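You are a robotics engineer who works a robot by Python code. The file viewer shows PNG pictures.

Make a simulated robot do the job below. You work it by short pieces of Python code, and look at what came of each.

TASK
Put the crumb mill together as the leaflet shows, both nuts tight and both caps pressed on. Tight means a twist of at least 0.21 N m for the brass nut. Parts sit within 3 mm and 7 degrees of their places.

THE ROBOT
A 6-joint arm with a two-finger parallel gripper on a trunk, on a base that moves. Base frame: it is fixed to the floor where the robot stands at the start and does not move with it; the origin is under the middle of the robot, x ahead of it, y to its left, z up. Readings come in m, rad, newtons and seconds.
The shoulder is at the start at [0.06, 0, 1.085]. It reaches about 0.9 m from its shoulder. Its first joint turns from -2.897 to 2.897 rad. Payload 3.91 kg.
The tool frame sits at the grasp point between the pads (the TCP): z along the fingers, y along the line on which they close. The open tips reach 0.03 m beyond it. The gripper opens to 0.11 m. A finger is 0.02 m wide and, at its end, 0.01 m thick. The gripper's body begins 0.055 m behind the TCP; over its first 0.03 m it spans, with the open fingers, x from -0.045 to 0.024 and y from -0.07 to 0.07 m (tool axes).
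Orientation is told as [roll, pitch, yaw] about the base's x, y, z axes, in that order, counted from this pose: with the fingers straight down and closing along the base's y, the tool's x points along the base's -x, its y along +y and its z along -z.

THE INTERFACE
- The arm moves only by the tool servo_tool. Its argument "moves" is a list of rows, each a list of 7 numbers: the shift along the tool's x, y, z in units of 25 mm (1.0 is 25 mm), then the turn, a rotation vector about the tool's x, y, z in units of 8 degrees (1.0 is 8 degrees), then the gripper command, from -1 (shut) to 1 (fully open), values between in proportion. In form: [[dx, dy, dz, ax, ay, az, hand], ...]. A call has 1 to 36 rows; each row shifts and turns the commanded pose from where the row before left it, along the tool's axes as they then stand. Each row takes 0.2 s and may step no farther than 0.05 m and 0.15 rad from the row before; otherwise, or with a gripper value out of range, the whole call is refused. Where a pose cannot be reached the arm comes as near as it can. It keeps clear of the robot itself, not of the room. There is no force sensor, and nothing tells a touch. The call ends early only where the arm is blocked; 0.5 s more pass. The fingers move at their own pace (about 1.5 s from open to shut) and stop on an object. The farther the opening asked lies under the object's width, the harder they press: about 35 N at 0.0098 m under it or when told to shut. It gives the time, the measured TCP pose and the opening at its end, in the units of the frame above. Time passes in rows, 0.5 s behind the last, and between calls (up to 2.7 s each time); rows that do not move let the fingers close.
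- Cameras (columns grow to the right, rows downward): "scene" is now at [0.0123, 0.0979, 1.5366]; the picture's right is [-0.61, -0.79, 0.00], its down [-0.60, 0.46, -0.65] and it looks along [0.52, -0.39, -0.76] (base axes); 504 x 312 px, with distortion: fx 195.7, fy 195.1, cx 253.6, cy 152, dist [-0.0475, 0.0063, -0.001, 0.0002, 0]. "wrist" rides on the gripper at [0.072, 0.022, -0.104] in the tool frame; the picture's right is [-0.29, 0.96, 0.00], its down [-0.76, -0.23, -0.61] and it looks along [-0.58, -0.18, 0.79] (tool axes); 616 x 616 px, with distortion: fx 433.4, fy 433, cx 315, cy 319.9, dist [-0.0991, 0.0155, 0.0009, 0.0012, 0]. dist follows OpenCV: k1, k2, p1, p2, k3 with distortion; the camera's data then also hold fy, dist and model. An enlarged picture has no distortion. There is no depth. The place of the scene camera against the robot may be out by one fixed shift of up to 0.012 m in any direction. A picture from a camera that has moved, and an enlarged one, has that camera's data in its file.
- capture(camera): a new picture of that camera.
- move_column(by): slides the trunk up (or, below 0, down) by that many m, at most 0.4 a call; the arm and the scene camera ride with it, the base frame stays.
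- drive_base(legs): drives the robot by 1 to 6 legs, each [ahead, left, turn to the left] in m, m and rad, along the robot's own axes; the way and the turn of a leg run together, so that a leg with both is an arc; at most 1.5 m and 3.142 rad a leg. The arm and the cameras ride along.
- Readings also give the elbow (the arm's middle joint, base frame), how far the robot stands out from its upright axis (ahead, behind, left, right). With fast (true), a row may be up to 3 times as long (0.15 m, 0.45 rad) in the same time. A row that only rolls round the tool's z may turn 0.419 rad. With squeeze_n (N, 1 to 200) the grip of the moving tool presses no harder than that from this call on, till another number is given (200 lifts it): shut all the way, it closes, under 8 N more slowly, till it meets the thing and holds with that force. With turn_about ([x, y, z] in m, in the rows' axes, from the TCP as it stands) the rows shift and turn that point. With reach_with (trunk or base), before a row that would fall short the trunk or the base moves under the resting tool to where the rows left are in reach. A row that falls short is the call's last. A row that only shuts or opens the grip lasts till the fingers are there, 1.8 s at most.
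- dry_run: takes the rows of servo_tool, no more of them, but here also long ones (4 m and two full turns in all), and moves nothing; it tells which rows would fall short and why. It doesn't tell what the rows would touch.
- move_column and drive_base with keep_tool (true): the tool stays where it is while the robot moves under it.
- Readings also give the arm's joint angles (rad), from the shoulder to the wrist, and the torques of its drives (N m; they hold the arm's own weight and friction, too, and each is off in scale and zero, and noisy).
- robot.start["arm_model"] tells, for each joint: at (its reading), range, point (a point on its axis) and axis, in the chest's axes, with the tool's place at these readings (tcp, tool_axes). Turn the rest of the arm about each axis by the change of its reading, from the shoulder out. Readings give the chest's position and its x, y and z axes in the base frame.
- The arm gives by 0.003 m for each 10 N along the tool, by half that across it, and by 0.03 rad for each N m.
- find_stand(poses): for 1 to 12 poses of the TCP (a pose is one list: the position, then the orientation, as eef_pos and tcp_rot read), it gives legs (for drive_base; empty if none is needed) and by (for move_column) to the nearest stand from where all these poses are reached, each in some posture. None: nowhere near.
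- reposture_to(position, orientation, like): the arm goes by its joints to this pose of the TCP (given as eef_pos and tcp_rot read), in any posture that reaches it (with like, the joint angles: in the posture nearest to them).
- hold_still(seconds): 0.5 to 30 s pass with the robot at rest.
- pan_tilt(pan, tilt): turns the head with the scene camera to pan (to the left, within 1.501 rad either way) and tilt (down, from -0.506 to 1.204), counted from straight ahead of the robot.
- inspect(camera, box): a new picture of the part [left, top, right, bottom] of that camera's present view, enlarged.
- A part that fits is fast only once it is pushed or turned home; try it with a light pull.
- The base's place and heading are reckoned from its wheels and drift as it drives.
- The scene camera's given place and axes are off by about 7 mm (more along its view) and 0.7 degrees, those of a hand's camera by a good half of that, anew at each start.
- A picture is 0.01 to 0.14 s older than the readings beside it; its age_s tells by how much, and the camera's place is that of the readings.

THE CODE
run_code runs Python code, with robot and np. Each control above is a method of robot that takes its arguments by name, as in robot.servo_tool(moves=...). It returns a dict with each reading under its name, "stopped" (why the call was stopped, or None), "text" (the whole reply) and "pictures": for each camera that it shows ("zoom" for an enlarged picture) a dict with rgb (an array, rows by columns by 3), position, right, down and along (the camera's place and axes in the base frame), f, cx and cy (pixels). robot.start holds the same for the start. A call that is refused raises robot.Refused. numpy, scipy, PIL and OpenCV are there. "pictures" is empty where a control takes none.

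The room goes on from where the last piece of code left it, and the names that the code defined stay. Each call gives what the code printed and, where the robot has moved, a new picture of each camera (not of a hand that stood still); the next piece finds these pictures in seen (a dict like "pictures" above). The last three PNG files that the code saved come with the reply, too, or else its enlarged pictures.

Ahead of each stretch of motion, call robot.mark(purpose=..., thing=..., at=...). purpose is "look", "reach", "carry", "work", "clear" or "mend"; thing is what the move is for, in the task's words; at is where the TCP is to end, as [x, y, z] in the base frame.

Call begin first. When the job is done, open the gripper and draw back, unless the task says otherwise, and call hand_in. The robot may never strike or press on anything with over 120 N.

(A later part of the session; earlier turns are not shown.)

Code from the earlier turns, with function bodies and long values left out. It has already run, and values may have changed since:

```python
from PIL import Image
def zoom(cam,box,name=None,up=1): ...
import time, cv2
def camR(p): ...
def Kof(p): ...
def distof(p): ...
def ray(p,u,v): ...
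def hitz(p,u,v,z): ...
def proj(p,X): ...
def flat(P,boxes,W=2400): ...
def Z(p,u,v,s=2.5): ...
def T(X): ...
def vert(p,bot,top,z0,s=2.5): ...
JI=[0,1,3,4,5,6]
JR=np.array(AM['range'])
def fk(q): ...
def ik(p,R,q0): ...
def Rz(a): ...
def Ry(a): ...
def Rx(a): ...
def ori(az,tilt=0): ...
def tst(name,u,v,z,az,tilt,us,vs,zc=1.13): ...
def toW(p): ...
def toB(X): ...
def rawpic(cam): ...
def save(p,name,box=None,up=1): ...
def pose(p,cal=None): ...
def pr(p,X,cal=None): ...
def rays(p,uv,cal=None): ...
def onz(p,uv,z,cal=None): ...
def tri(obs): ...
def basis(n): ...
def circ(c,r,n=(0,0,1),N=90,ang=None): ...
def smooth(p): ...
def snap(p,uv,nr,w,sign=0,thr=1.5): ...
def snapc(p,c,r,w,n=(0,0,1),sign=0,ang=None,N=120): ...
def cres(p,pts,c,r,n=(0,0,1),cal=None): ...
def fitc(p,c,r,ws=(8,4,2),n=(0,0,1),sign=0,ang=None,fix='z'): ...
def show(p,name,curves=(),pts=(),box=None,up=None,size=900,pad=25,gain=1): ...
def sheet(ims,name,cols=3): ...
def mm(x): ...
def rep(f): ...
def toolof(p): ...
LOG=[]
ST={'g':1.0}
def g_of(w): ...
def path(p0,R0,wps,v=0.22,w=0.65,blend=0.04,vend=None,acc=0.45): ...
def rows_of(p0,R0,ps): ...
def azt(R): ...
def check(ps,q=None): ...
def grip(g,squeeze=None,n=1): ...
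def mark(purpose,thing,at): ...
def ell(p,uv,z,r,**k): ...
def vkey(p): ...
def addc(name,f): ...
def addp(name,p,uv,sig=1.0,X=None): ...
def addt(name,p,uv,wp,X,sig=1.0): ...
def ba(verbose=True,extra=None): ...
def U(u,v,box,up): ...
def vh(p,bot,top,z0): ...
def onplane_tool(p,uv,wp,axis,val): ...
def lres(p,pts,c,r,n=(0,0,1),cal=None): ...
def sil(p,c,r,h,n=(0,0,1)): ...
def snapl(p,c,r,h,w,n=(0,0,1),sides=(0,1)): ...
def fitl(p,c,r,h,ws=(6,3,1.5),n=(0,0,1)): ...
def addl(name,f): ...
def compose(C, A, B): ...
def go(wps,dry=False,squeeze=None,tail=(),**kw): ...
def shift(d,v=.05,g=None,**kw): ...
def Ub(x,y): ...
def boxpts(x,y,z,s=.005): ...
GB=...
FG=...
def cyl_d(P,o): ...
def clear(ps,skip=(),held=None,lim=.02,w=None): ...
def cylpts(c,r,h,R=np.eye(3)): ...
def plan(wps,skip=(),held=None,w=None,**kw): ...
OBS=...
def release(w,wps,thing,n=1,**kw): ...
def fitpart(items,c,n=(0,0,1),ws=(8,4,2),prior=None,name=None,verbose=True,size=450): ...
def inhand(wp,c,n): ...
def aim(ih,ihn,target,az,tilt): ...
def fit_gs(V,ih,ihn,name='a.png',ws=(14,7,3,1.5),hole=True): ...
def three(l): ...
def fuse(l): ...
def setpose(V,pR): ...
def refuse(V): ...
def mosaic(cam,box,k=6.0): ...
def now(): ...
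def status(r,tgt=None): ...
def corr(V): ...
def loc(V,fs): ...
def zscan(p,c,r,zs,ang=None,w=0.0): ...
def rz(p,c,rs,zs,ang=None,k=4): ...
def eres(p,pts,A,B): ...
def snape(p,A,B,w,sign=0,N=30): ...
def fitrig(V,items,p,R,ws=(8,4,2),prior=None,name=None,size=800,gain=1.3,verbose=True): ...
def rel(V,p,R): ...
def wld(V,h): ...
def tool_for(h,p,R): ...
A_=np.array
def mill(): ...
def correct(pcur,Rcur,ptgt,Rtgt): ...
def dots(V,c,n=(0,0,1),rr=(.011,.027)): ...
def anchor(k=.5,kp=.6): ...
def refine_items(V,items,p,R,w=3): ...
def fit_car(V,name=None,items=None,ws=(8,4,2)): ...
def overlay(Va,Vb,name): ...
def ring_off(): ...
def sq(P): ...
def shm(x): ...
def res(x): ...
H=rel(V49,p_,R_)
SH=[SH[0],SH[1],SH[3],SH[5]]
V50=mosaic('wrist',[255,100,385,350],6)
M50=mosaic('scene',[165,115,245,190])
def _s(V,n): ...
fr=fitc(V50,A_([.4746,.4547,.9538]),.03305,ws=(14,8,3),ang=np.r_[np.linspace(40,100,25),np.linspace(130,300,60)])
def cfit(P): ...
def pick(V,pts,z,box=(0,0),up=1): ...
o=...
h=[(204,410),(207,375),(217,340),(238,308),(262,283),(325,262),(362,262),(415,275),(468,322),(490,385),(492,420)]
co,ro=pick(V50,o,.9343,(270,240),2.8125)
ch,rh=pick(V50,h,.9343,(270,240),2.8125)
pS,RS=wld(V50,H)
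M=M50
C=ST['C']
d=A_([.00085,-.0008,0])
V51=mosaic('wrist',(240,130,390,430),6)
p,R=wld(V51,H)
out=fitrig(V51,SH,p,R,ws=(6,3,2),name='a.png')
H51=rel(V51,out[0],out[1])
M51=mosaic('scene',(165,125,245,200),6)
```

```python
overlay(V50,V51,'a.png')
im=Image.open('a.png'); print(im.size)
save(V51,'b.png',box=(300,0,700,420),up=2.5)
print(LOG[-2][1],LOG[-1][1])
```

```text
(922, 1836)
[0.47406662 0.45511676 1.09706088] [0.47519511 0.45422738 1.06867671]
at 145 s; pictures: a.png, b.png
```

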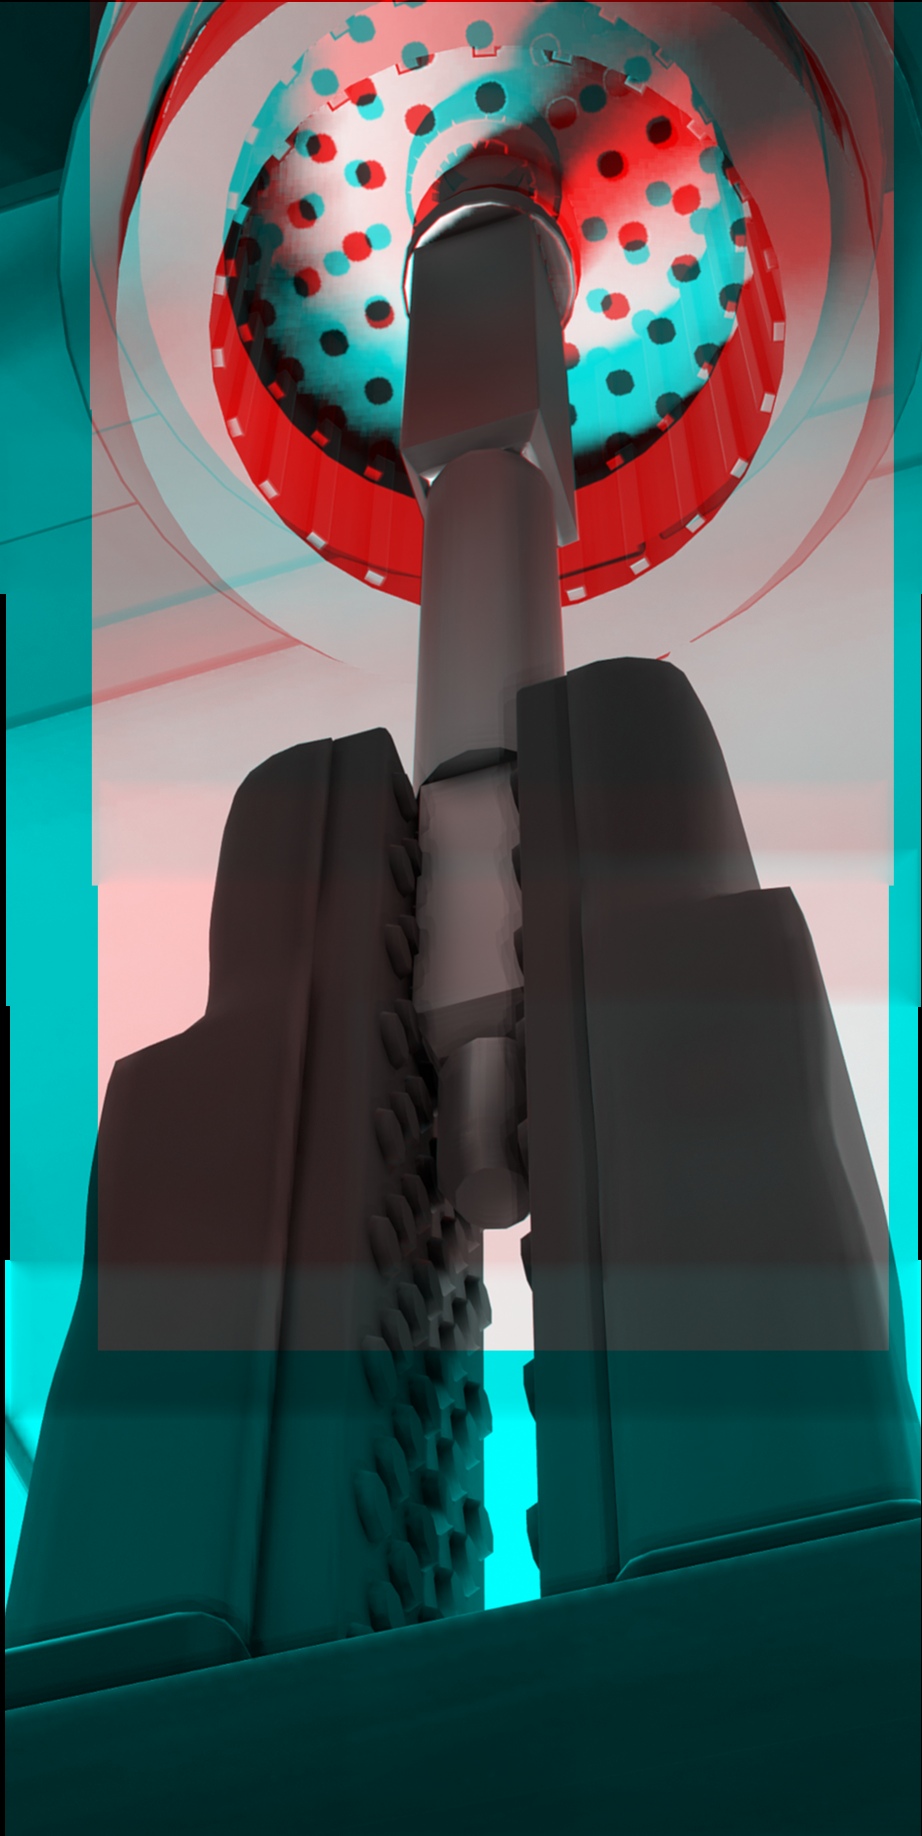

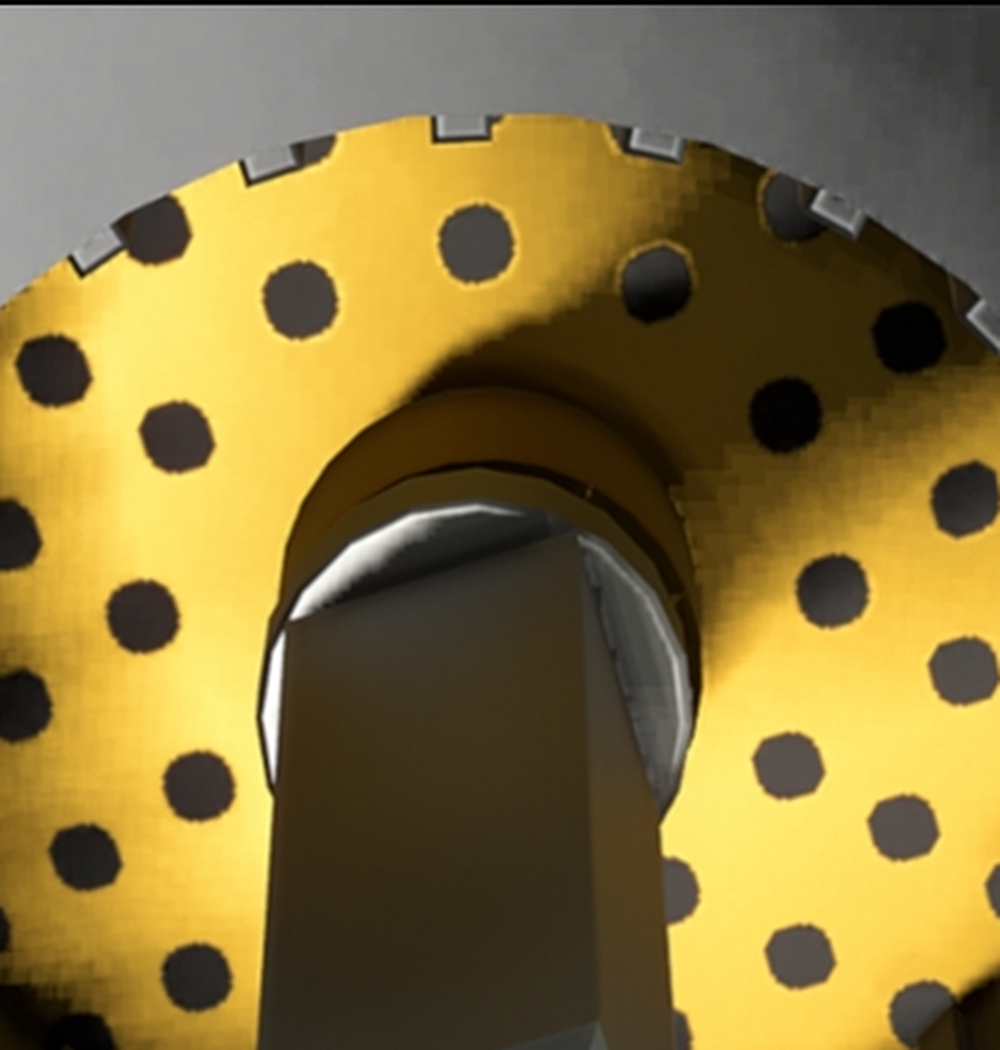

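```python
import dis
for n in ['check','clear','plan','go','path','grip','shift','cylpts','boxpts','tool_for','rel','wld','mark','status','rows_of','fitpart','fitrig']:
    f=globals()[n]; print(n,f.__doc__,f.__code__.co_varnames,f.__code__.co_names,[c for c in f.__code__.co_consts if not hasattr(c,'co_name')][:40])
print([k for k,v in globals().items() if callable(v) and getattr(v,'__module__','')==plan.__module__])
print(toB([0,0,0]),toB([1,0,0]))
for k,v in OBS.items(): print(k, getattr(v,'shape',type(v)), mm(v.min(0)) if hasattr(v,'shape') else '', mm(v.max(0)) if hasattr(v,'shape') else '')
```

```text
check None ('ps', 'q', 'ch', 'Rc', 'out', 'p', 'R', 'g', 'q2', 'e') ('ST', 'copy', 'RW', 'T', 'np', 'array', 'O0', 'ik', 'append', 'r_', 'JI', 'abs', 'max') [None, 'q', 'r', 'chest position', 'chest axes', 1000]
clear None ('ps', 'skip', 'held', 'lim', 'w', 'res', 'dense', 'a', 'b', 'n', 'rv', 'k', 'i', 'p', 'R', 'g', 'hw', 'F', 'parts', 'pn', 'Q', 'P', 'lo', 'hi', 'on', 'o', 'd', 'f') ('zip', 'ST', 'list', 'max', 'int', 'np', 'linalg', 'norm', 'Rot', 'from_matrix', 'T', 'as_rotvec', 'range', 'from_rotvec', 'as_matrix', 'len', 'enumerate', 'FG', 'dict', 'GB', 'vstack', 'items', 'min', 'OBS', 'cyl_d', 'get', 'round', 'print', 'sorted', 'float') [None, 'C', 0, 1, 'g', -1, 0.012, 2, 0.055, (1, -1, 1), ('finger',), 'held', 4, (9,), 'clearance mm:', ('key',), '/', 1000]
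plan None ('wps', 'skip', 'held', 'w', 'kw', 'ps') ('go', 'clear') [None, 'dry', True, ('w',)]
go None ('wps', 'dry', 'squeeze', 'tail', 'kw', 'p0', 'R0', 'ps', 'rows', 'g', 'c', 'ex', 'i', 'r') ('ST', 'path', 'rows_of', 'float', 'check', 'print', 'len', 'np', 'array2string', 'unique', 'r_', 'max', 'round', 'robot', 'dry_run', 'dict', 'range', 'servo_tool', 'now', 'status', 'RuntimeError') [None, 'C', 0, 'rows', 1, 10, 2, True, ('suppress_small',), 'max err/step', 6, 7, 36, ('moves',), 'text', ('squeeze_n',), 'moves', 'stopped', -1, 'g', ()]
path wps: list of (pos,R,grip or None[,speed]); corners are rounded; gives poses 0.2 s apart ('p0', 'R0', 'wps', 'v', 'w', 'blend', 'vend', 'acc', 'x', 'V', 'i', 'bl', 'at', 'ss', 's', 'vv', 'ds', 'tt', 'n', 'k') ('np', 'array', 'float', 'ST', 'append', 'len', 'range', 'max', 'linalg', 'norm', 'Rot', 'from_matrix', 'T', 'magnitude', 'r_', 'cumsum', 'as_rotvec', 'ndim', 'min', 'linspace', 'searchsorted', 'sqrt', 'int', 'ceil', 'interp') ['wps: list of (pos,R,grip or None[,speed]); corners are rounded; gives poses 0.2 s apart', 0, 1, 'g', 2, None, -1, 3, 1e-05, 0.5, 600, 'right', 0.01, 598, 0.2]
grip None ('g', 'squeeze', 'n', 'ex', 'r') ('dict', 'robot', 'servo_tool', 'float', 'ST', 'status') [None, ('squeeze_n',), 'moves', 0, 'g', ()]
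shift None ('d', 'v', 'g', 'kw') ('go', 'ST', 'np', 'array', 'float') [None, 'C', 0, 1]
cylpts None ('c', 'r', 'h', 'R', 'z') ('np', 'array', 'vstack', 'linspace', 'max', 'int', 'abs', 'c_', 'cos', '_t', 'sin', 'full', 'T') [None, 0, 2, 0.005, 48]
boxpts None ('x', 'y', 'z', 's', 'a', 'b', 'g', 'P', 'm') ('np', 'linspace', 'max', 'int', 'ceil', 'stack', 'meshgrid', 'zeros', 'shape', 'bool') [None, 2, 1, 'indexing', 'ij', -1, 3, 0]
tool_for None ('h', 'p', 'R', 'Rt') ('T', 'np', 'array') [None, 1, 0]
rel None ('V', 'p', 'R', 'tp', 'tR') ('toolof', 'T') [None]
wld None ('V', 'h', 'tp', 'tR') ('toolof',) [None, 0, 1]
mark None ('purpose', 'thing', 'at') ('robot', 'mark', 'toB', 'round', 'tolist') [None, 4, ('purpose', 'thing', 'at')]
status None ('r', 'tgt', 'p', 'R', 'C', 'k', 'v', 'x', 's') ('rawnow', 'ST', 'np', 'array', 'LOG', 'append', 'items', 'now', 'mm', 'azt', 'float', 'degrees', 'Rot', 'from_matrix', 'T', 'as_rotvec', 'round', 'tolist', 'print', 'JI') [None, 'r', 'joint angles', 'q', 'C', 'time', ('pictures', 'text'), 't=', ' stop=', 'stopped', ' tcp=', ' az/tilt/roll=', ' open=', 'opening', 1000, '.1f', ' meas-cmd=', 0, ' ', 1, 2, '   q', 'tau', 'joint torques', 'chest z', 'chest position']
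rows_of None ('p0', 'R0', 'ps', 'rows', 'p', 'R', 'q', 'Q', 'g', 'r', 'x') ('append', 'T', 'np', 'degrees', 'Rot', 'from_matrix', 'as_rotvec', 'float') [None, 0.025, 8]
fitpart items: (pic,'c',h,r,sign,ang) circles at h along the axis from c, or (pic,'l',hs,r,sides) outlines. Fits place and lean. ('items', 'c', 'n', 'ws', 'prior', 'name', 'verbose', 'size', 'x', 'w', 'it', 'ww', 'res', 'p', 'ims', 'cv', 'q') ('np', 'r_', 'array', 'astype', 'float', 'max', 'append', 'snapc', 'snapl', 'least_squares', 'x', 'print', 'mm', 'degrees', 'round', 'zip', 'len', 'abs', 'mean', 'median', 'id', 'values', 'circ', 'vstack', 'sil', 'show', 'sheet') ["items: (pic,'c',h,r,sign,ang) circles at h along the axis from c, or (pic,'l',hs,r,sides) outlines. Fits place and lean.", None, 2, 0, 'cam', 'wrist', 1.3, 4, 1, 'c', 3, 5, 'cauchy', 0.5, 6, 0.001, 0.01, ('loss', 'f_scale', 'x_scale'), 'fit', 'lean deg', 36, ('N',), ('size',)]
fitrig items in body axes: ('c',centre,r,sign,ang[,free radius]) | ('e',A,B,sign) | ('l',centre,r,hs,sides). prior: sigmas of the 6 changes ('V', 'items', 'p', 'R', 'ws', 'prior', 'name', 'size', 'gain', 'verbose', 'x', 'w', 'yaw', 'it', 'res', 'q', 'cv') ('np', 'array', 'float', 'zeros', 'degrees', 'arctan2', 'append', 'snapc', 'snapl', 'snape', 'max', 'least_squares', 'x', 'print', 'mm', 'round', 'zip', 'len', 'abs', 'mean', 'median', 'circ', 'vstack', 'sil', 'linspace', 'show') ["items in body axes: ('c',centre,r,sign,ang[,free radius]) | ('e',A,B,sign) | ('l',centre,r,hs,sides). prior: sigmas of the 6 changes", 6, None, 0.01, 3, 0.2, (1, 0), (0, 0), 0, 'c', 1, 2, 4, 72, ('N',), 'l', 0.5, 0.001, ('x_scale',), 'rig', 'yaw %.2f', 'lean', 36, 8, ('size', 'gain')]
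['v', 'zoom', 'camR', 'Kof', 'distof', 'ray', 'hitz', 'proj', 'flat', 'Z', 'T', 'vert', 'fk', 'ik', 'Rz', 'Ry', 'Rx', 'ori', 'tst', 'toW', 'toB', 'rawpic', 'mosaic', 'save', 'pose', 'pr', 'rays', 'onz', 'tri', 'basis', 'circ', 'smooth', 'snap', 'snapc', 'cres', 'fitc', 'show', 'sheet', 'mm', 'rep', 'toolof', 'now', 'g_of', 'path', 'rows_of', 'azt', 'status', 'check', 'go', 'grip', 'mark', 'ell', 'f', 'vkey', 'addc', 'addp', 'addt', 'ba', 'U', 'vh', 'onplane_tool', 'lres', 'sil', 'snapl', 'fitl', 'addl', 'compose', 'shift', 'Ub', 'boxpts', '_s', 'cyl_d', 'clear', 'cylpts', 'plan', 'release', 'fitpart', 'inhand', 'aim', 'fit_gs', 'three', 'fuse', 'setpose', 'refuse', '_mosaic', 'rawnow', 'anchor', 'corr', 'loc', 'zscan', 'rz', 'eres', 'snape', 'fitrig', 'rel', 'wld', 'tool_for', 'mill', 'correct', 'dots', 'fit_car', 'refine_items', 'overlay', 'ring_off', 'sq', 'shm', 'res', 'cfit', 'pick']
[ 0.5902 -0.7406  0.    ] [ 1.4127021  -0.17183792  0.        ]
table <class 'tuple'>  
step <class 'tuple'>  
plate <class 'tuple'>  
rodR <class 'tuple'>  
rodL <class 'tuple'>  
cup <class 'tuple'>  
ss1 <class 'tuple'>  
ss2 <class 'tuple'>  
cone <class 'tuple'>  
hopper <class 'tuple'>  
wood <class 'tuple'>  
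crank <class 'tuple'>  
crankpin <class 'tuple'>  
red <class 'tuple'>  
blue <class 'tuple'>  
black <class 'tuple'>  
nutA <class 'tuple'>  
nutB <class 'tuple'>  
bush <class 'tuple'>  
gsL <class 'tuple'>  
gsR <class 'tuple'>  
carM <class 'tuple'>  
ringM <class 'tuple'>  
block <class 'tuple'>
at 145 s; pictures: none, as the robot has not moved
```

```python
for k,v in OBS.items(): print(k,v)
for k,v in GB.items(): print(k,mm(v.min(0)),mm(v.max(0)))
print(mm(FG.min(0)),mm(FG.max(0)))
OBS['shaft']=(OBS['rodR'][0],)+tuple(OBS['rodR'][1:]) if False else None
del OBS['shaft']
```

```text
table (0.6, 0, 2, 0, 0.844)
step (1.9, 0, 1.04, 0, 0.96)
plate (0.4747, 0.455, 0.122, 0, 0.857)
rodR (0.4751, 0.3746, 0.004, 0, 1.045)
rodL (0.4742, 0.5351, 0.004, 0, 1.045)
cup (0.4747, 0.455, 0.041, 0, 0.903)
ss1 (0.7724, -0.2612, 0.01, 0, 0.941)
ss2 (0.7784, -0.341, 0.01, 0, 0.941)
cone (0.6766, -0.087, 0.021, 0, 0.867)
hopper (0.4266, 0.15, 0.06, 0, 0.902)
wood (0.628, 0.2785, 0.013, 0, 0.882)
crank (0.7497, 0.132, 0.011, 0, 0.87)
crankpin (0.735, 0.21, 0.004, 0, 0.895)
red (0.4787, -0.3729, 0.022, 0, 0.866)
blue (0.4857, 0.241, 0.009, 0, 0.857)
black (0.603, 0.2355, 0.009, 0, 0.856)
nutA (0.3924, 0.2834, 0.015, 0, 0.858)
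nutB (0.5441, 0.1586, 0.015, 0, 0.858)
bush (0.5535, 0.2556, 0.013, 0, 0.861)
gsL (0.4742, 0.5347, 0.012, 0, 0.915)
gsR (0.4756, 0.3749, 0.012, 0, 0.915)
carM (0.4748, 0.455, 0.04, 0, 0.94)
ringM (0.4747, 0.4548, 0.033, 0, 0.955)
block (0.721, 0.0265, 0.015, 0, 0.862)
body [-28.0, -71.0, -115.0] [30.0, 71.0, -55.0]
back [-47.0, -20.0, -100.0] [-20.0, 20.0, -55.0]
cam [40.0, 1.63, -140.0] [105.56, 46.95, -92.86]
wrist [-59.92, -59.98, -264.98] [59.8, 59.82, -110.0]
[-12.0, 0.0, -60.0] [12.0, 25.0, 30.0]
at 145 s; pictures: none, as the robot has not moved
```

```python
OBS['shaft']=(.4748,.455,.006,0,1.074)
def tp(pt,az,tilt,tl=(0,0,0)):
    R=ori(az,tilt); return A_(pt)-R@A_(tl),R
Mc=mosaic('scene',(320,140,352,170),6); save(Mc,'a.png',up=4)
Ml=mosaic('scene',(255,40,350,120),6); save(Ml,'b.png',up=2.5)
q0=ST['q'].copy()
for tilt in (35,40,45,50):
  for az in (0,10,15,20):
    a=tp([.6748,-.0858,.8576],az+6-90,tilt,(-.01,0,.03)); b=tp([.4748,.455,.954],az,tilt,(-.01,0,.03)); b2=tp([.4748,.455,1.10],az,tilt,(-.01,0,.03))
    qs=[]
    for p,R in (a,b,b2):
        o=check([(p,R,0)],q=A_([0,1.0,.8,0,-.5,0.])); qs.append(np.round(o[-1],2))
    print(tilt,az,*qs)
```

```text
Traceback (most recent call last):
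  File "code110", line 13, in <module>
    o=check([(p,R,0)],q=A_([0,1.0,.8,0,-.5,0.])); qs.append(np.round(o[-1],2))
  File "code10", line 16, in ik
    x0=np.clip(np.array(q0)[JI],JR[JI,0]+1e-3,JR[JI,1]-1e-3)
               ~~~~~~~~~~~~^^^^
IndexError: index 6 is out of bounds for axis 0 with size 6
at 145 s; pictures: a.png, b.png
```

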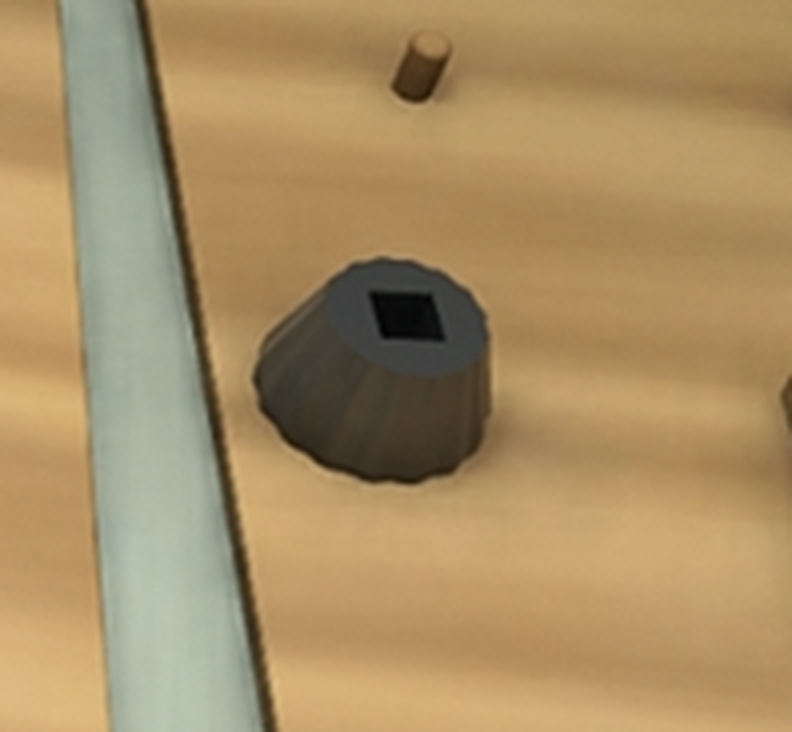

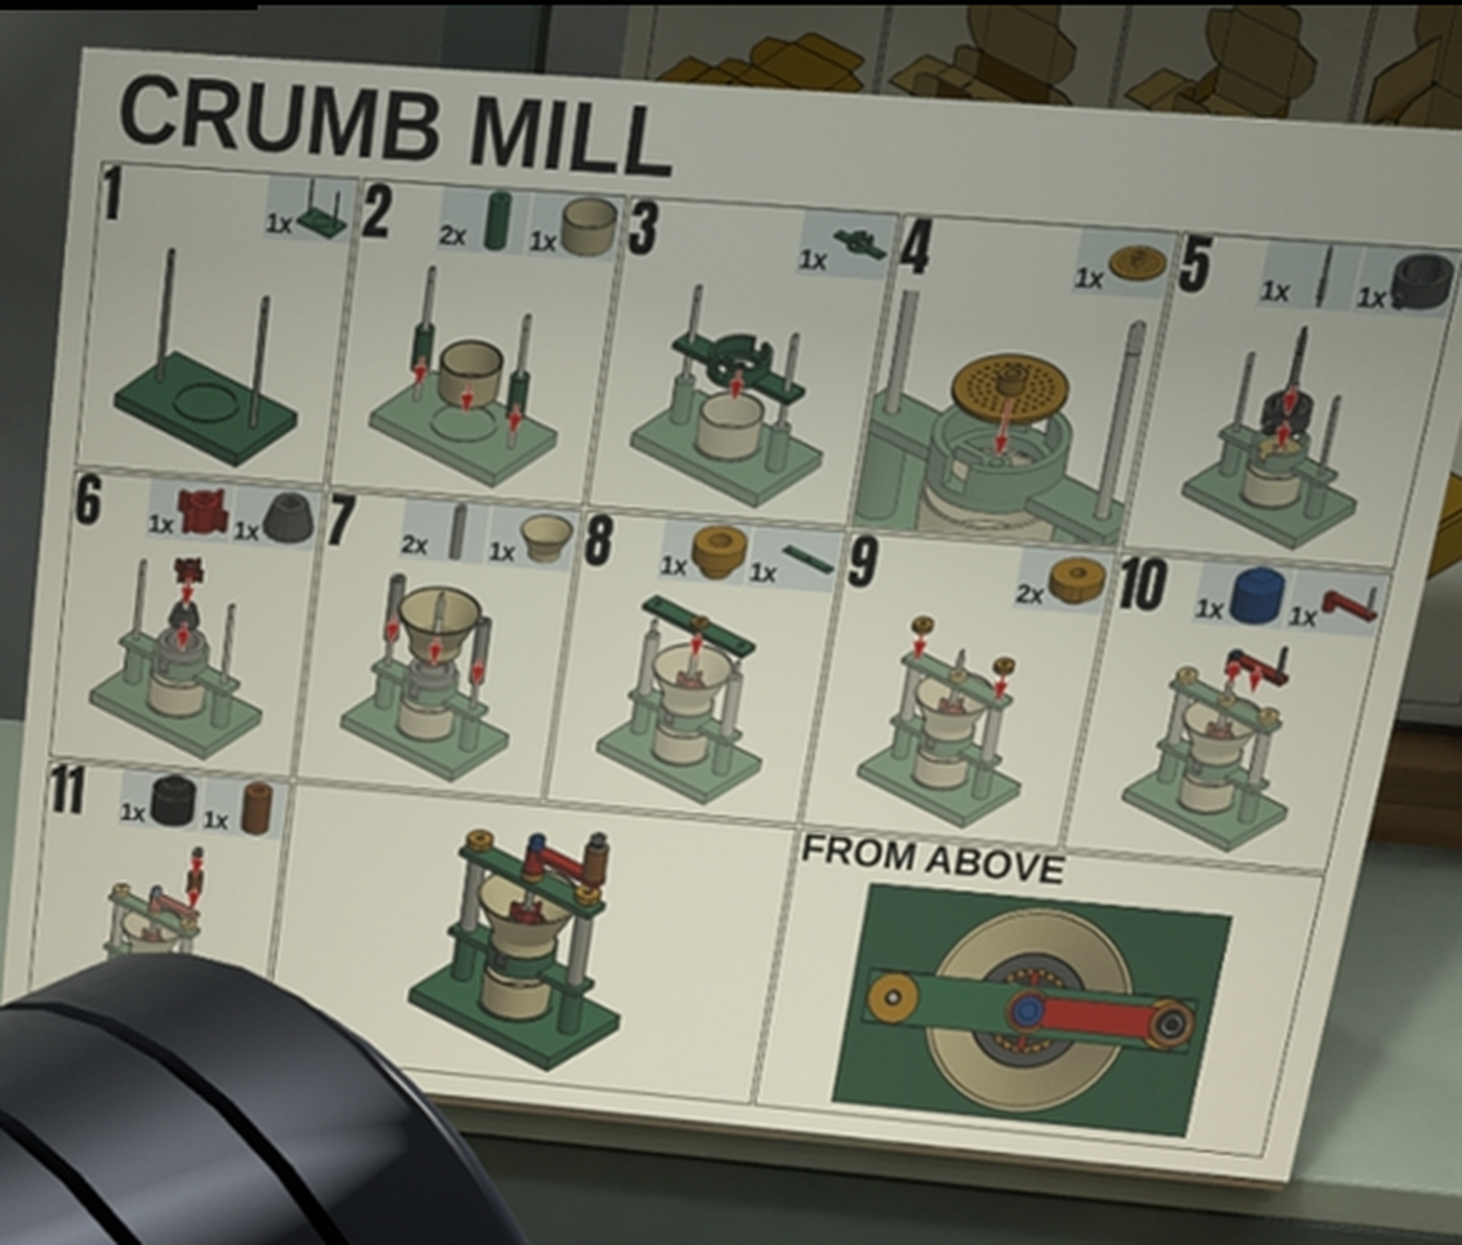

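```python
print(JI,JR,ST['q'])
def q7(q6):
    q=np.zeros(7); q[JI]=q6; return q
print(LOG[-8][0] if False else '')
def iks(p,R,seeds=None):
    outs=[]
    for j4,j5,j6 in (seeds or [(0,-.5,0),(1.2,-.8,-1),(-1.2,-.8,1),(0,1.5,0),(1.5,1,0),(-1.5,1,0),(1.2,-.8,2),(-1.2,-.8,-2),(1.5,1,2),(-1.5,1,-2),(1.5,1,-2),(-1.5,1,2)]):
        o=check([(p,R,0)],q=q7([-np.arctan2(p[1],p[0]-.06),1.0,.8,j4,j5,j6]))[-1]
        if o[6]<.5 and not any(np.abs(o[:6]-u).max()<.05 for u in outs): outs.append(o[:6].round(2))
    return outs
for tilt in (40,45):
  for az in (0,10,20):
    a=tp([.6748,-.0858,.8576],az+6-90,tilt,(-.01,0,.03)); b=tp([.4748,.455,.954],az,tilt,(-.01,0,.03)); b2=tp([.4748,.455,1.10],az,tilt,(-.01,0,.03))
    print(tilt,az); print('  pick',*iks(*a)); print('  seat',*iks(*b)); print('  above',*iks(*b2))
```

```text
[0, 1, 3, 4, 5, 6] [[-2.86234  2.86234]
 [-1.46608  2.05949]
 [ 0.       0.     ]
 [ 0.03491  2.6529 ]
 [-2.86234  2.86234]
 [-2.00713  2.00713]
 [-3.00197  3.00197]] [-0.829  0.955  0.     0.66   0.003  1.529  0.822]

40 0
  pick [-0.09  1.2   0.91 -0.78  1.16 -1.21] [-0.09  1.2   0.91  2.36 -1.16  1.93]
  seat [-1.03  0.86  1.26 -0.86  0.82 -1.56] [-1.03  0.86  1.26  2.28 -0.82  1.58]
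  above [-1.03  0.68  1.1  -0.68  1.07 -1.86] [-1.03  0.68  1.1   2.46 -1.07  1.28]
40 10
  pick [-0.09  1.14  1.04 -0.85  1.   -1.27] [-0.09  1.14  1.04  2.29 -1.    1.87]
  seat [-1.    0.82  1.35 -0.88  0.66 -1.68] [-1.    0.82  1.35  2.26 -0.66  1.46]
  above [-1.    0.62  1.19 -0.64  0.92 -2.02] [-1.    0.62  1.19  2.5  -0.92  1.12]
40 20
  pick [-0.07  1.09  1.16 -0.93  0.84 -1.32] [-0.07  1.09  1.16  2.22 -0.84  1.82]
  seat [-0.97  0.79  1.41 -0.87  0.51 -1.84] [-0.97  0.79  1.41  2.27 -0.51  1.31]
  above [-0.97  0.58  1.26 -0.56  0.78 -2.23] [-0.97  0.58  1.26  2.59 -0.78  0.91]
45 0
  pick [-0.12  1.23  0.9  -0.86  1.19 -1.15] [-0.12  1.23  0.9   2.28 -1.19  2.  ]
  seat [-1.06  0.87  1.3  -1.01  0.82 -1.41] [-1.06  0.87  1.3   2.13 -0.82  1.73]
  above [-1.06  0.67  1.16 -0.8   1.03 -1.75] [-1.06  0.67  1.16  2.34 -1.03  1.39]
45 10
  pick [-0.11  1.16  1.05 -0.95  1.03 -1.18] [-0.11  1.16  1.05  2.19 -1.03  1.97]
  seat [-1.03  0.82  1.39 -1.08  0.65 -1.48] [-1.03  0.82  1.39  2.06 -0.65  1.66]
  above [-1.03  0.61  1.26 -0.78  0.86 -1.89] [-1.03  0.61  1.26  2.36 -0.86  1.25]
45 20
  pick [-0.1   1.11  1.18 -1.06  0.87 -1.2 ] [-0.1   1.11  1.18  2.09 -0.87  1.94]
  seat [-0.99  0.78  1.47 -1.15  0.48 -1.56] [-0.99  0.78  1.47  1.99 -0.48  1.58]
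  above [-0.99  0.56  1.33 -0.71  0.7  -2.08] [-0.99  0.56  1.33  2.43 -0.7   1.06]
at 145 s; pictures: none, as the robot has not moved
```

```python
def clr(poses,w,skip=(),held=None,lim=.02):
    C0=ST['C']; ST['C']=poses[0][:2]
    try: clear([(p,R,g_of(w)) for p,R in poses],skip=skip,held=held,lim=lim,w=w)
    finally: ST['C']=C0
for tilt in (35,40,45,50):
  for az in (0,10,20):
    b=tp([.4748,.455,.956],az,tilt,(-.01,0,.03)); b2=tp([.4748,.455,1.10],az,tilt,(-.01,0,.03))
    print(tilt,az,end=' '); clr([b2,b],.046,skip=('ringM','carM'),lim=.03)
  a=tp([.6748,-.0858,.8576],-74,tilt,(-.01,0,.03)); clr([a,a],.056,skip=('cone',),lim=.03)
```

```text
35 0 clearance mm: {'shaft/body': (10.2, 0.77), 'rodL/body': (14.3, 0.92), 'rodR/body': (15.2, 0.92), 'shaft/finger': (17.0, 0.23)}
35 10 clearance mm: {'rodR/body': (5.8, 0.92), 'shaft/body': (10.2, 0.77), 'shaft/finger': (17.0, 0.23), 'rodL/body': (26.6, 0.92), 'rodR/finger': (28.4, 0.85)}
35 20 clearance mm: {'rodR/body': (0.7, 0.92), 'shaft/body': (10.2, 0.77), 'shaft/finger': (17.0, 0.23), 'rodR/finger': (23.7, 0.92)}
clearance mm: {'table/finger': (13.6, 0.0)}
40 0 clearance mm: {'shaft/finger': (17.0, 0.23), 'shaft/body': (18.1, 0.77), 'rodL/body': (21.2, 0.92), 'rodR/body': (22.1, 0.92)}
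40 10 clearance mm: {'rodR/body': (9.4, 0.92), 'shaft/finger': (17.0, 0.23), 'shaft/body': (18.1, 0.77)}
40 20 clearance mm: {'rodR/body': (0.7, 0.92), 'shaft/finger': (17.0, 0.23), 'shaft/body': (18.1, 0.77), 'rodR/finger': (23.7, 0.85)}
clearance mm: {'table/finger': (13.6, 0.0)}
45 0 clearance mm: {'shaft/finger': (17.0, 0.23), 'shaft/body': (25.9, 0.77), 'rodL/body': (28.5, 0.92), 'rodR/body': (29.5, 0.92)}
45 10 clearance mm: {'rodR/body': (15.9, 0.92), 'shaft/finger': (17.0, 0.23), 'shaft/body': (25.9, 0.77)}
45 20 clearance mm: {'rodR/body': (2.5, 0.92), 'shaft/finger': (17.0, 0.23), 'rodR/finger': (24.5, 0.85), 'shaft/body': (25.9, 0.77)}
clearance mm: {'table/finger': (13.6, 0.0)}
50 0 clearance mm: {'shaft/finger': (17.0, 0.23)}
50 10 clearance mm: {'shaft/finger': (17.0, 0.23), 'rodR/body': (23.0, 0.92)}
50 20 clearance mm: {'rodR/body': (9.0, 0.92), 'shaft/finger': (17.0, 0.23), 'rodR/finger': (26.3, 0.77)}
clearance mm: {'table/finger': (13.6, 0.0)}
at 145 s; pictures: none, as the robot has not moved
```

```python
C=ST['C']
up=C[0]+[0,0,.055]
pg,Rg=tp([.6748,-.0858,.8576],281,45,(-.01,0,.03))
wps=[(up,C[1],g_of(.03),.12),(A_([.52,.36,1.14]),ori(200,5),g_of(.04)),(A_([.64,.08,1.04]),ori(255,30),g_of(.056)),(pg+[0,0,.055],Rg,g_of(.056)),(pg+[0,0,.012],Rg,g_of(.056),.08)]
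ST['g']=g_of(.025)
plan(wps,skip=('cone',),blend=.04)
ST['g']=g_of(.001)
```

```text
22 rows
[[-0.83  0.95  0.64  0.    1.55  0.82  0.    0.03]
 [-0.82  0.93  0.55  0.01  1.66  0.78  0.    0.05]
 [-0.71  0.89  0.58  0.03  1.72  0.48  0.    0.19]
 [-0.6   0.89  0.61 -0.01  1.79  0.12  0.    0.17]
 [-0.5   0.93  0.62 -0.1   1.82 -0.22  0.    0.17]
 [-0.41  0.98  0.63 -0.23  1.82 -0.55  0.    0.16]
 [-0.33  1.02  0.64 -0.37  1.77 -0.86  0.    0.15]
 [-0.26  1.05  0.73 -0.52  1.61 -1.1   0.    0.1 ]
 [-0.18  1.06  0.9  -0.71  1.35 -1.2   0.    0.13]
 [-0.12  1.1   0.99 -0.86  1.17 -1.23  0.    0.06]
 [-0.12  1.15  0.99 -0.89  1.13 -1.19  0.    0.03]
 [-0.12  1.17  0.98 -0.9   1.12 -1.18  0.    0.02]] max err/step 0.0 0.19
every row is in reach
clearance mm: {'shaft/finger': (6.2, 0.0)}
at 145 s; pictures: scene, wrist
```

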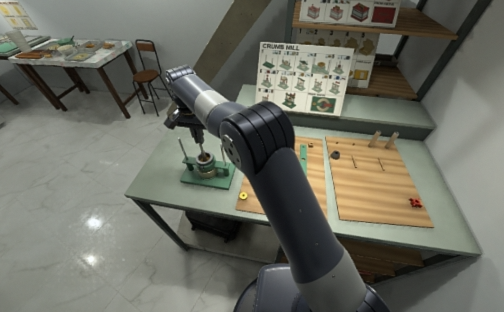

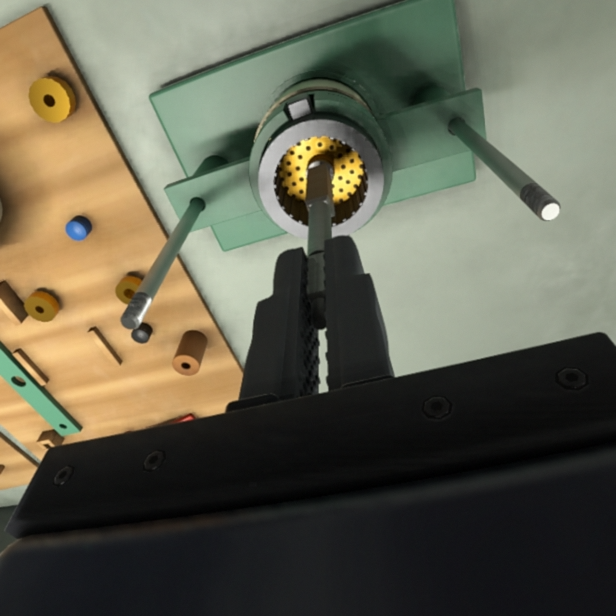

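```python
release(.025,[(C[0]+[0,0,.055],C[1],g_of(.03),.12)],'shaft')
V52=mosaic('wrist',(240,70,390,260),6); M52=mosaic('scene',(165,115,245,200),6)
anchor(kp=.5)
mark('reach','grey cone',pg)
wps=[(A_([.52,.36,1.135]),ori(200,5),g_of(.04)),(A_([.64,.08,1.04]),ori(255,30),g_of(.056)),(pg+[0,0,.055],Rg,g_of(.056)),(pg+[0,0,.012],Rg,g_of(.056),.08)]
go(wps,blend=.04)
V53=mosaic('wrist',(180,150,450,400),5); M53=mosaic('scene',(165,115,245,200),6)
save(V53,'a.png'); save(V52,'b.png'); save(M53,'c.png',up=2)
```

```text
t=146.7 stop=None tcp=[476.66, 454.02, 1122.1] az/tilt/roll=[180.38, 0.38, -0.23] open=29.5 meas-cmd=[0.75, -0.18, -1.33] [-0.21, 0.16, -0.16]
   q [-0.827, 0.946, 0.517, 0.003, 1.684, 0.82] tau [0.52, -21.23, -9.95, 0.03, 0.13, 0.08] chest z 1.0841
t=151.0 stop=None tcp=[673.45, -71.12, 897.64] az/tilt/roll=[280.86, 44.93, 0.0] open=56.4 meas-cmd=[1.34, 0.8, -0.24] [0.07, 0.01, -0.14]
   q [-0.12, 1.175, 0.977, -0.895, 1.126, -1.176] tau [0.92, -22.54, -7.71, -0.73, 0.35, 0.0] chest z 1.0848
at 151 s; pictures: scene, wrist, a.png, b.png, c.png
```

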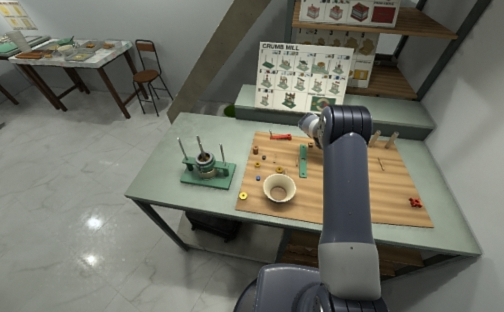

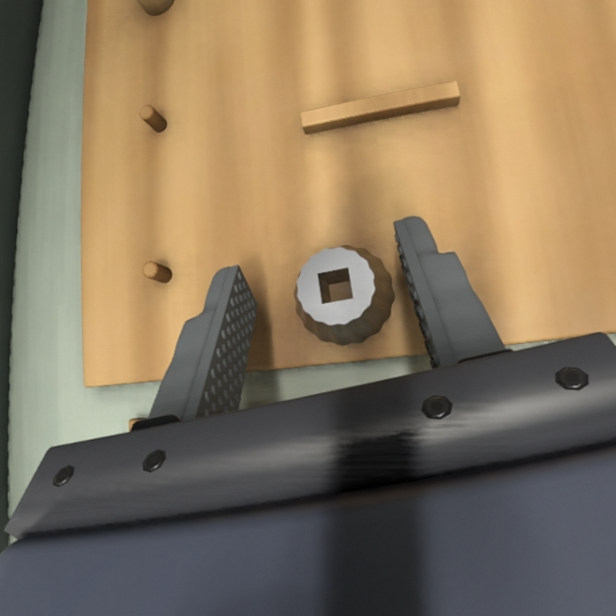

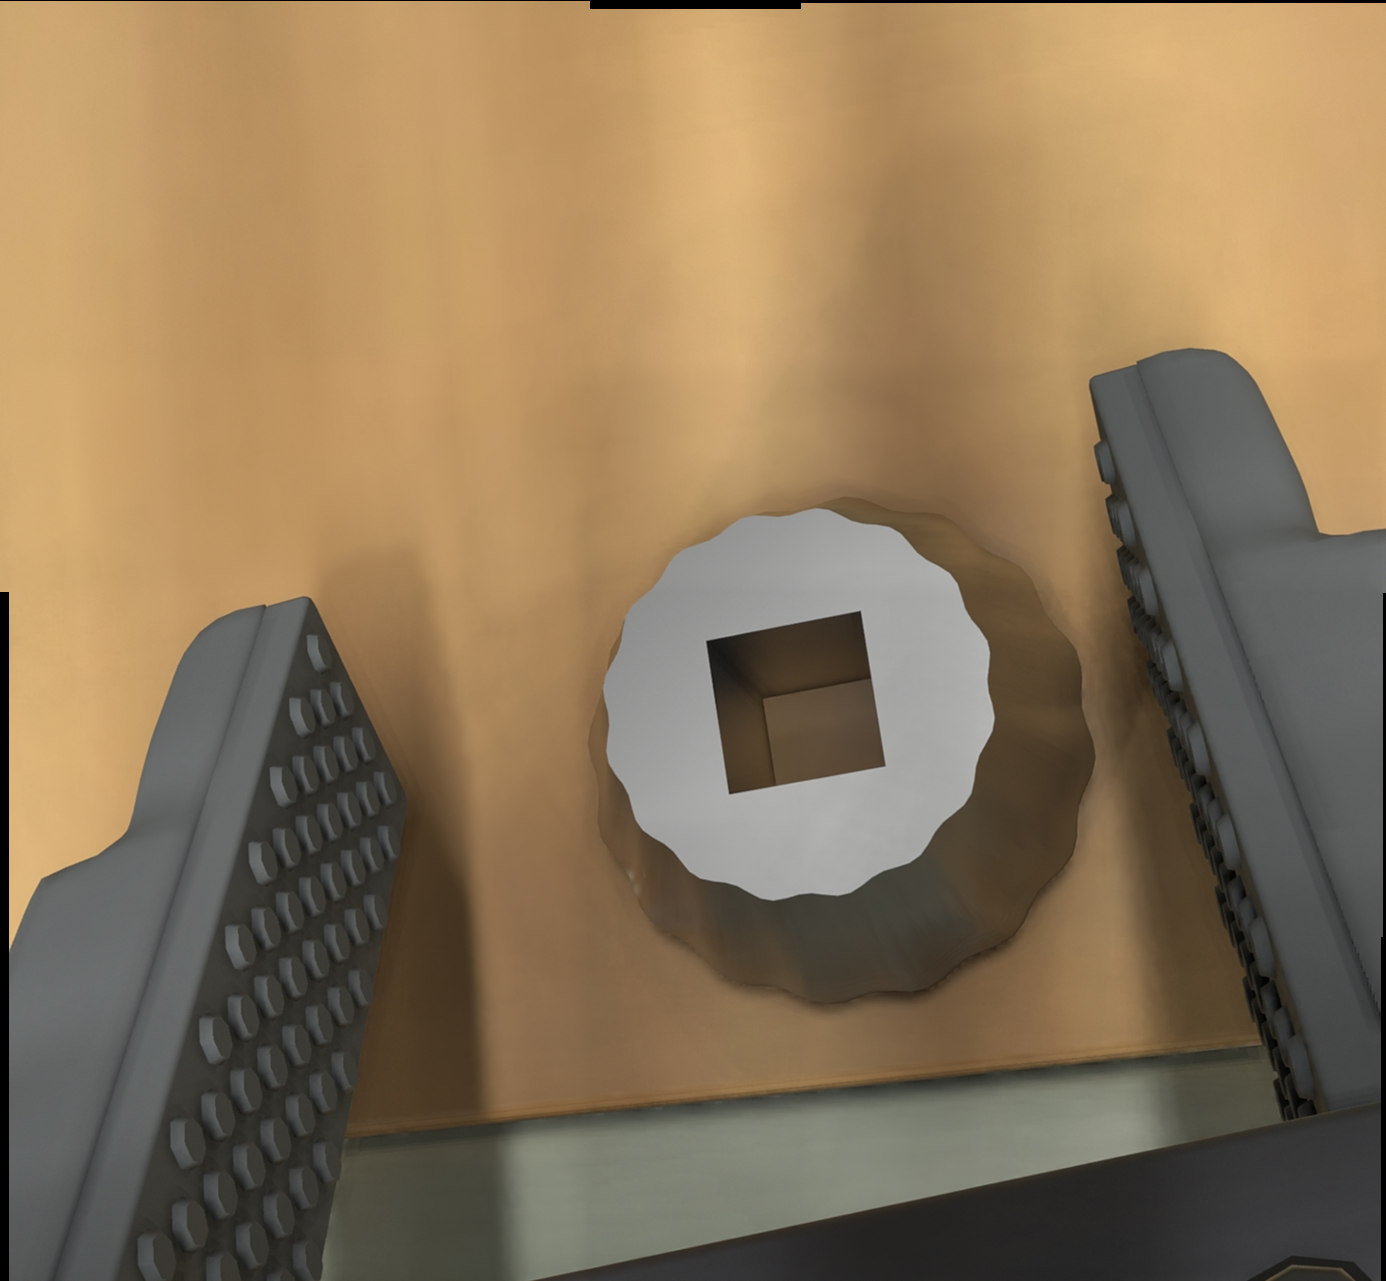

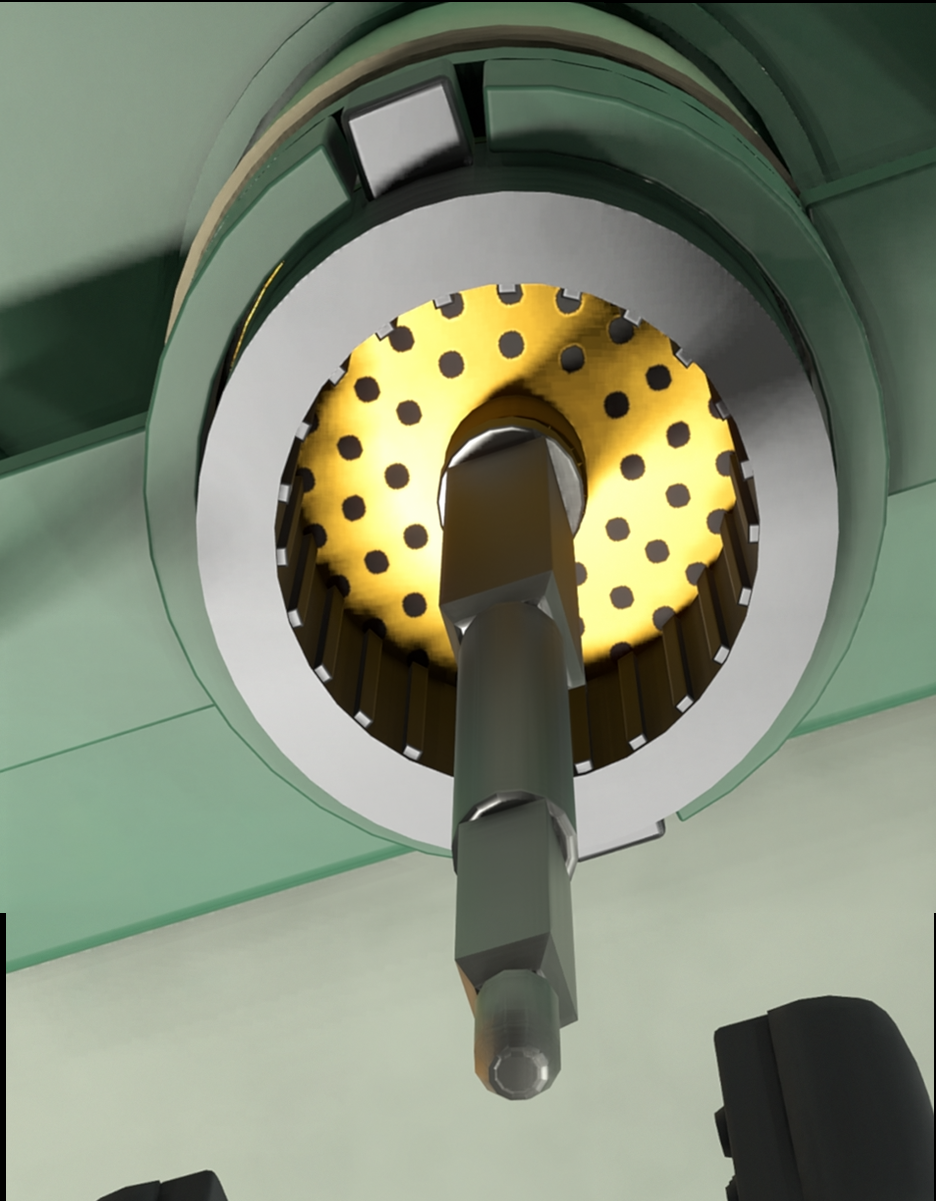

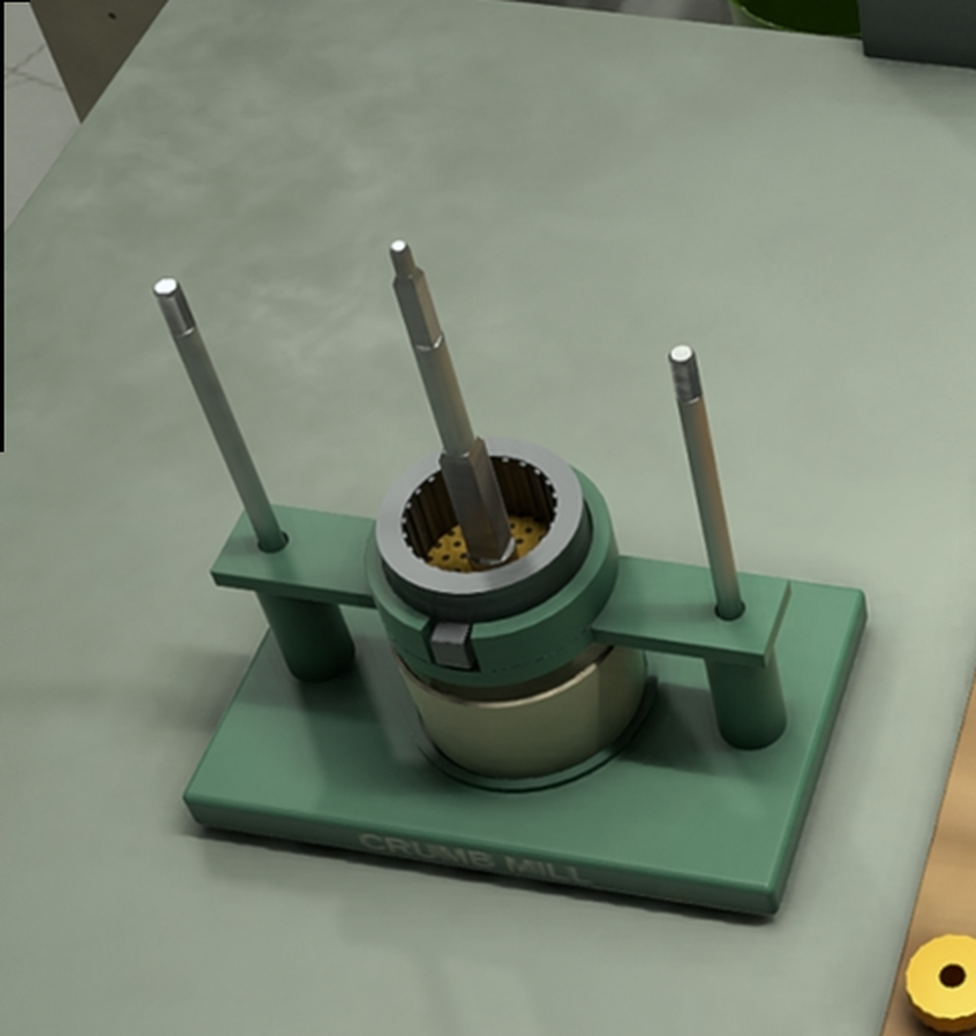

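```python
def corners(V,uv,win=7):
    g=cv2.cvtColor(V['rgb'],cv2.COLOR_RGB2GRAY); c=np.float32(uv).reshape(-1,1,2)
    return cv2.cornerSubPix(g,c,(win,win),(-1,-1),(3,40,.01)).reshape(-1,2)
uv=corners(V53,[(707,641),(861,611),(886,766),(729,794)]); print(uv)
for z in (.8676,.8686,.8696):
    P=[onz(V53,u,z) for u in uv]; print(z,sq(P))
P=A_([onz(V53,u,.8686) for u in uv])
for z in (.843,.845,.847,.85): print(z,mm(onz(V53,(763,698),z)),mm(P[0]))
Mc_uv=A_([(369,292),(431,292),(446,342),(382,335)])/4
for u in Mc_uv: print(mm(onz(Mc,u,.8686)))
print([mm(x) for x in P])
# shaft
ft=fitc(V52,onz(V52,(518,1072),1.0735),.00195,ws=(8,4,2)); print('tip wrist',mm(ft['c']),ft['r'])
print('tip tri',tri([(V52,(518,1072)),(M53,(398.5/2-.25,245.5/2-.25))]))
print('tipL',mm(onz(M53,(165.5/2-.25,286/2-.25),1.04338)),'tipR',mm(onz(M53,(681/2-.25,353/2-.25),1.04338)))
```

```text
[[705.69275 640.60516]
 [860.1346  610.43134]
 [885.2117  765.6951 ]
 [728.71924 793.97864]]
0.8676 ([673.91, -86.12, 867.6], array([12.16, 12.16, 12.17, 12.16]), np.float64(7.14))
0.8686 ([673.74, -85.92, 868.6], array([12.08, 12.08, 12.09, 12.08]), np.float64(7.14))
0.8696 ([673.58, -85.73, 869.6], array([12.01, 12.01, 12.02, 12.  ]), np.float64(7.14))
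0.843 [680.71, -91.49, 843.0] [680.49, -91.17, 868.6]
0.845 [680.36, -91.1, 845.0] [680.49, -91.17, 868.6]
0.847 [680.0, -90.7, 847.0] [680.49, -91.17, 868.6]
0.85 [679.46, -90.1, 850.0] [680.49, -91.17, 868.6]
[679.31, -79.65, 868.6]
[681.46, -91.1, 868.6]
[669.07, -92.71, 868.6]
[668.66, -81.14, 868.6]
[[680.49, -91.17, 868.6], [668.5, -92.66, 868.6], [666.99, -80.67, 868.6], [678.99, -79.18, 868.6]]
tip wrist [475.05, 455.2, 1073.5] 0.0019609964442899312
tip tri (array([0.47565479, 0.45502008, 1.07230965]), [np.float64(0.14), np.float64(0.14)])
tipL [474.13, 534.99, 1043.38] tipR [475.72, 374.89, 1043.38]
at 151 s; pictures: none, as the robot has not moved
```

```python
pc=P.mean(0); Rc=Rz(7.14)
tpos,tR=toolof(V53)
want=pc+[0,0,-.011]-tR@A_([-.01,-.0003,.03])
d=want-tpos; print(mm(d))
C=ST['C']
mark('reach','grey cone',C[0]+d)
go([(C[0]+d*[1,1,.3],C[1],g_of(.05),.04),(C[0]+d,C[1],g_of(.046),.04)],blend=.003)
V54=mosaic('wrist',(220,170,430,370),5)
uv=corners(V54,[pr(V54,x) for x in P],15); P54=A_([onz(V54,u,.8686) for u in uv]); print(sq(P54))
h=rel(V54,P54.mean(0)+[0,0,-.011],Rc); print(mm(h[0]))
save(V54,'a.png')
```

```text
[-2.66, -1.01, -11.74]
t=151.7 stop=None tcp=[669.89, -72.32, 886.01] az/tilt/roll=[281.39, 45.04, -0.36] open=46.4 meas-cmd=[0.45, 0.61, -0.13] [0.03, -0.37, 0.39]
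   q [-0.119, 1.183, 1.004, -0.915, 1.094, -1.145] tau [0.93, -22.81, -7.15, -0.87, 0.31, 0.03] chest z 1.0847
([673.22, -85.64, 868.6], array([12.04, 12.01, 12.05, 12.03]), np.float64(7.24))
[-10.41, -0.45, 29.79]
at 152 s; pictures: scene, wrist, a.png
```

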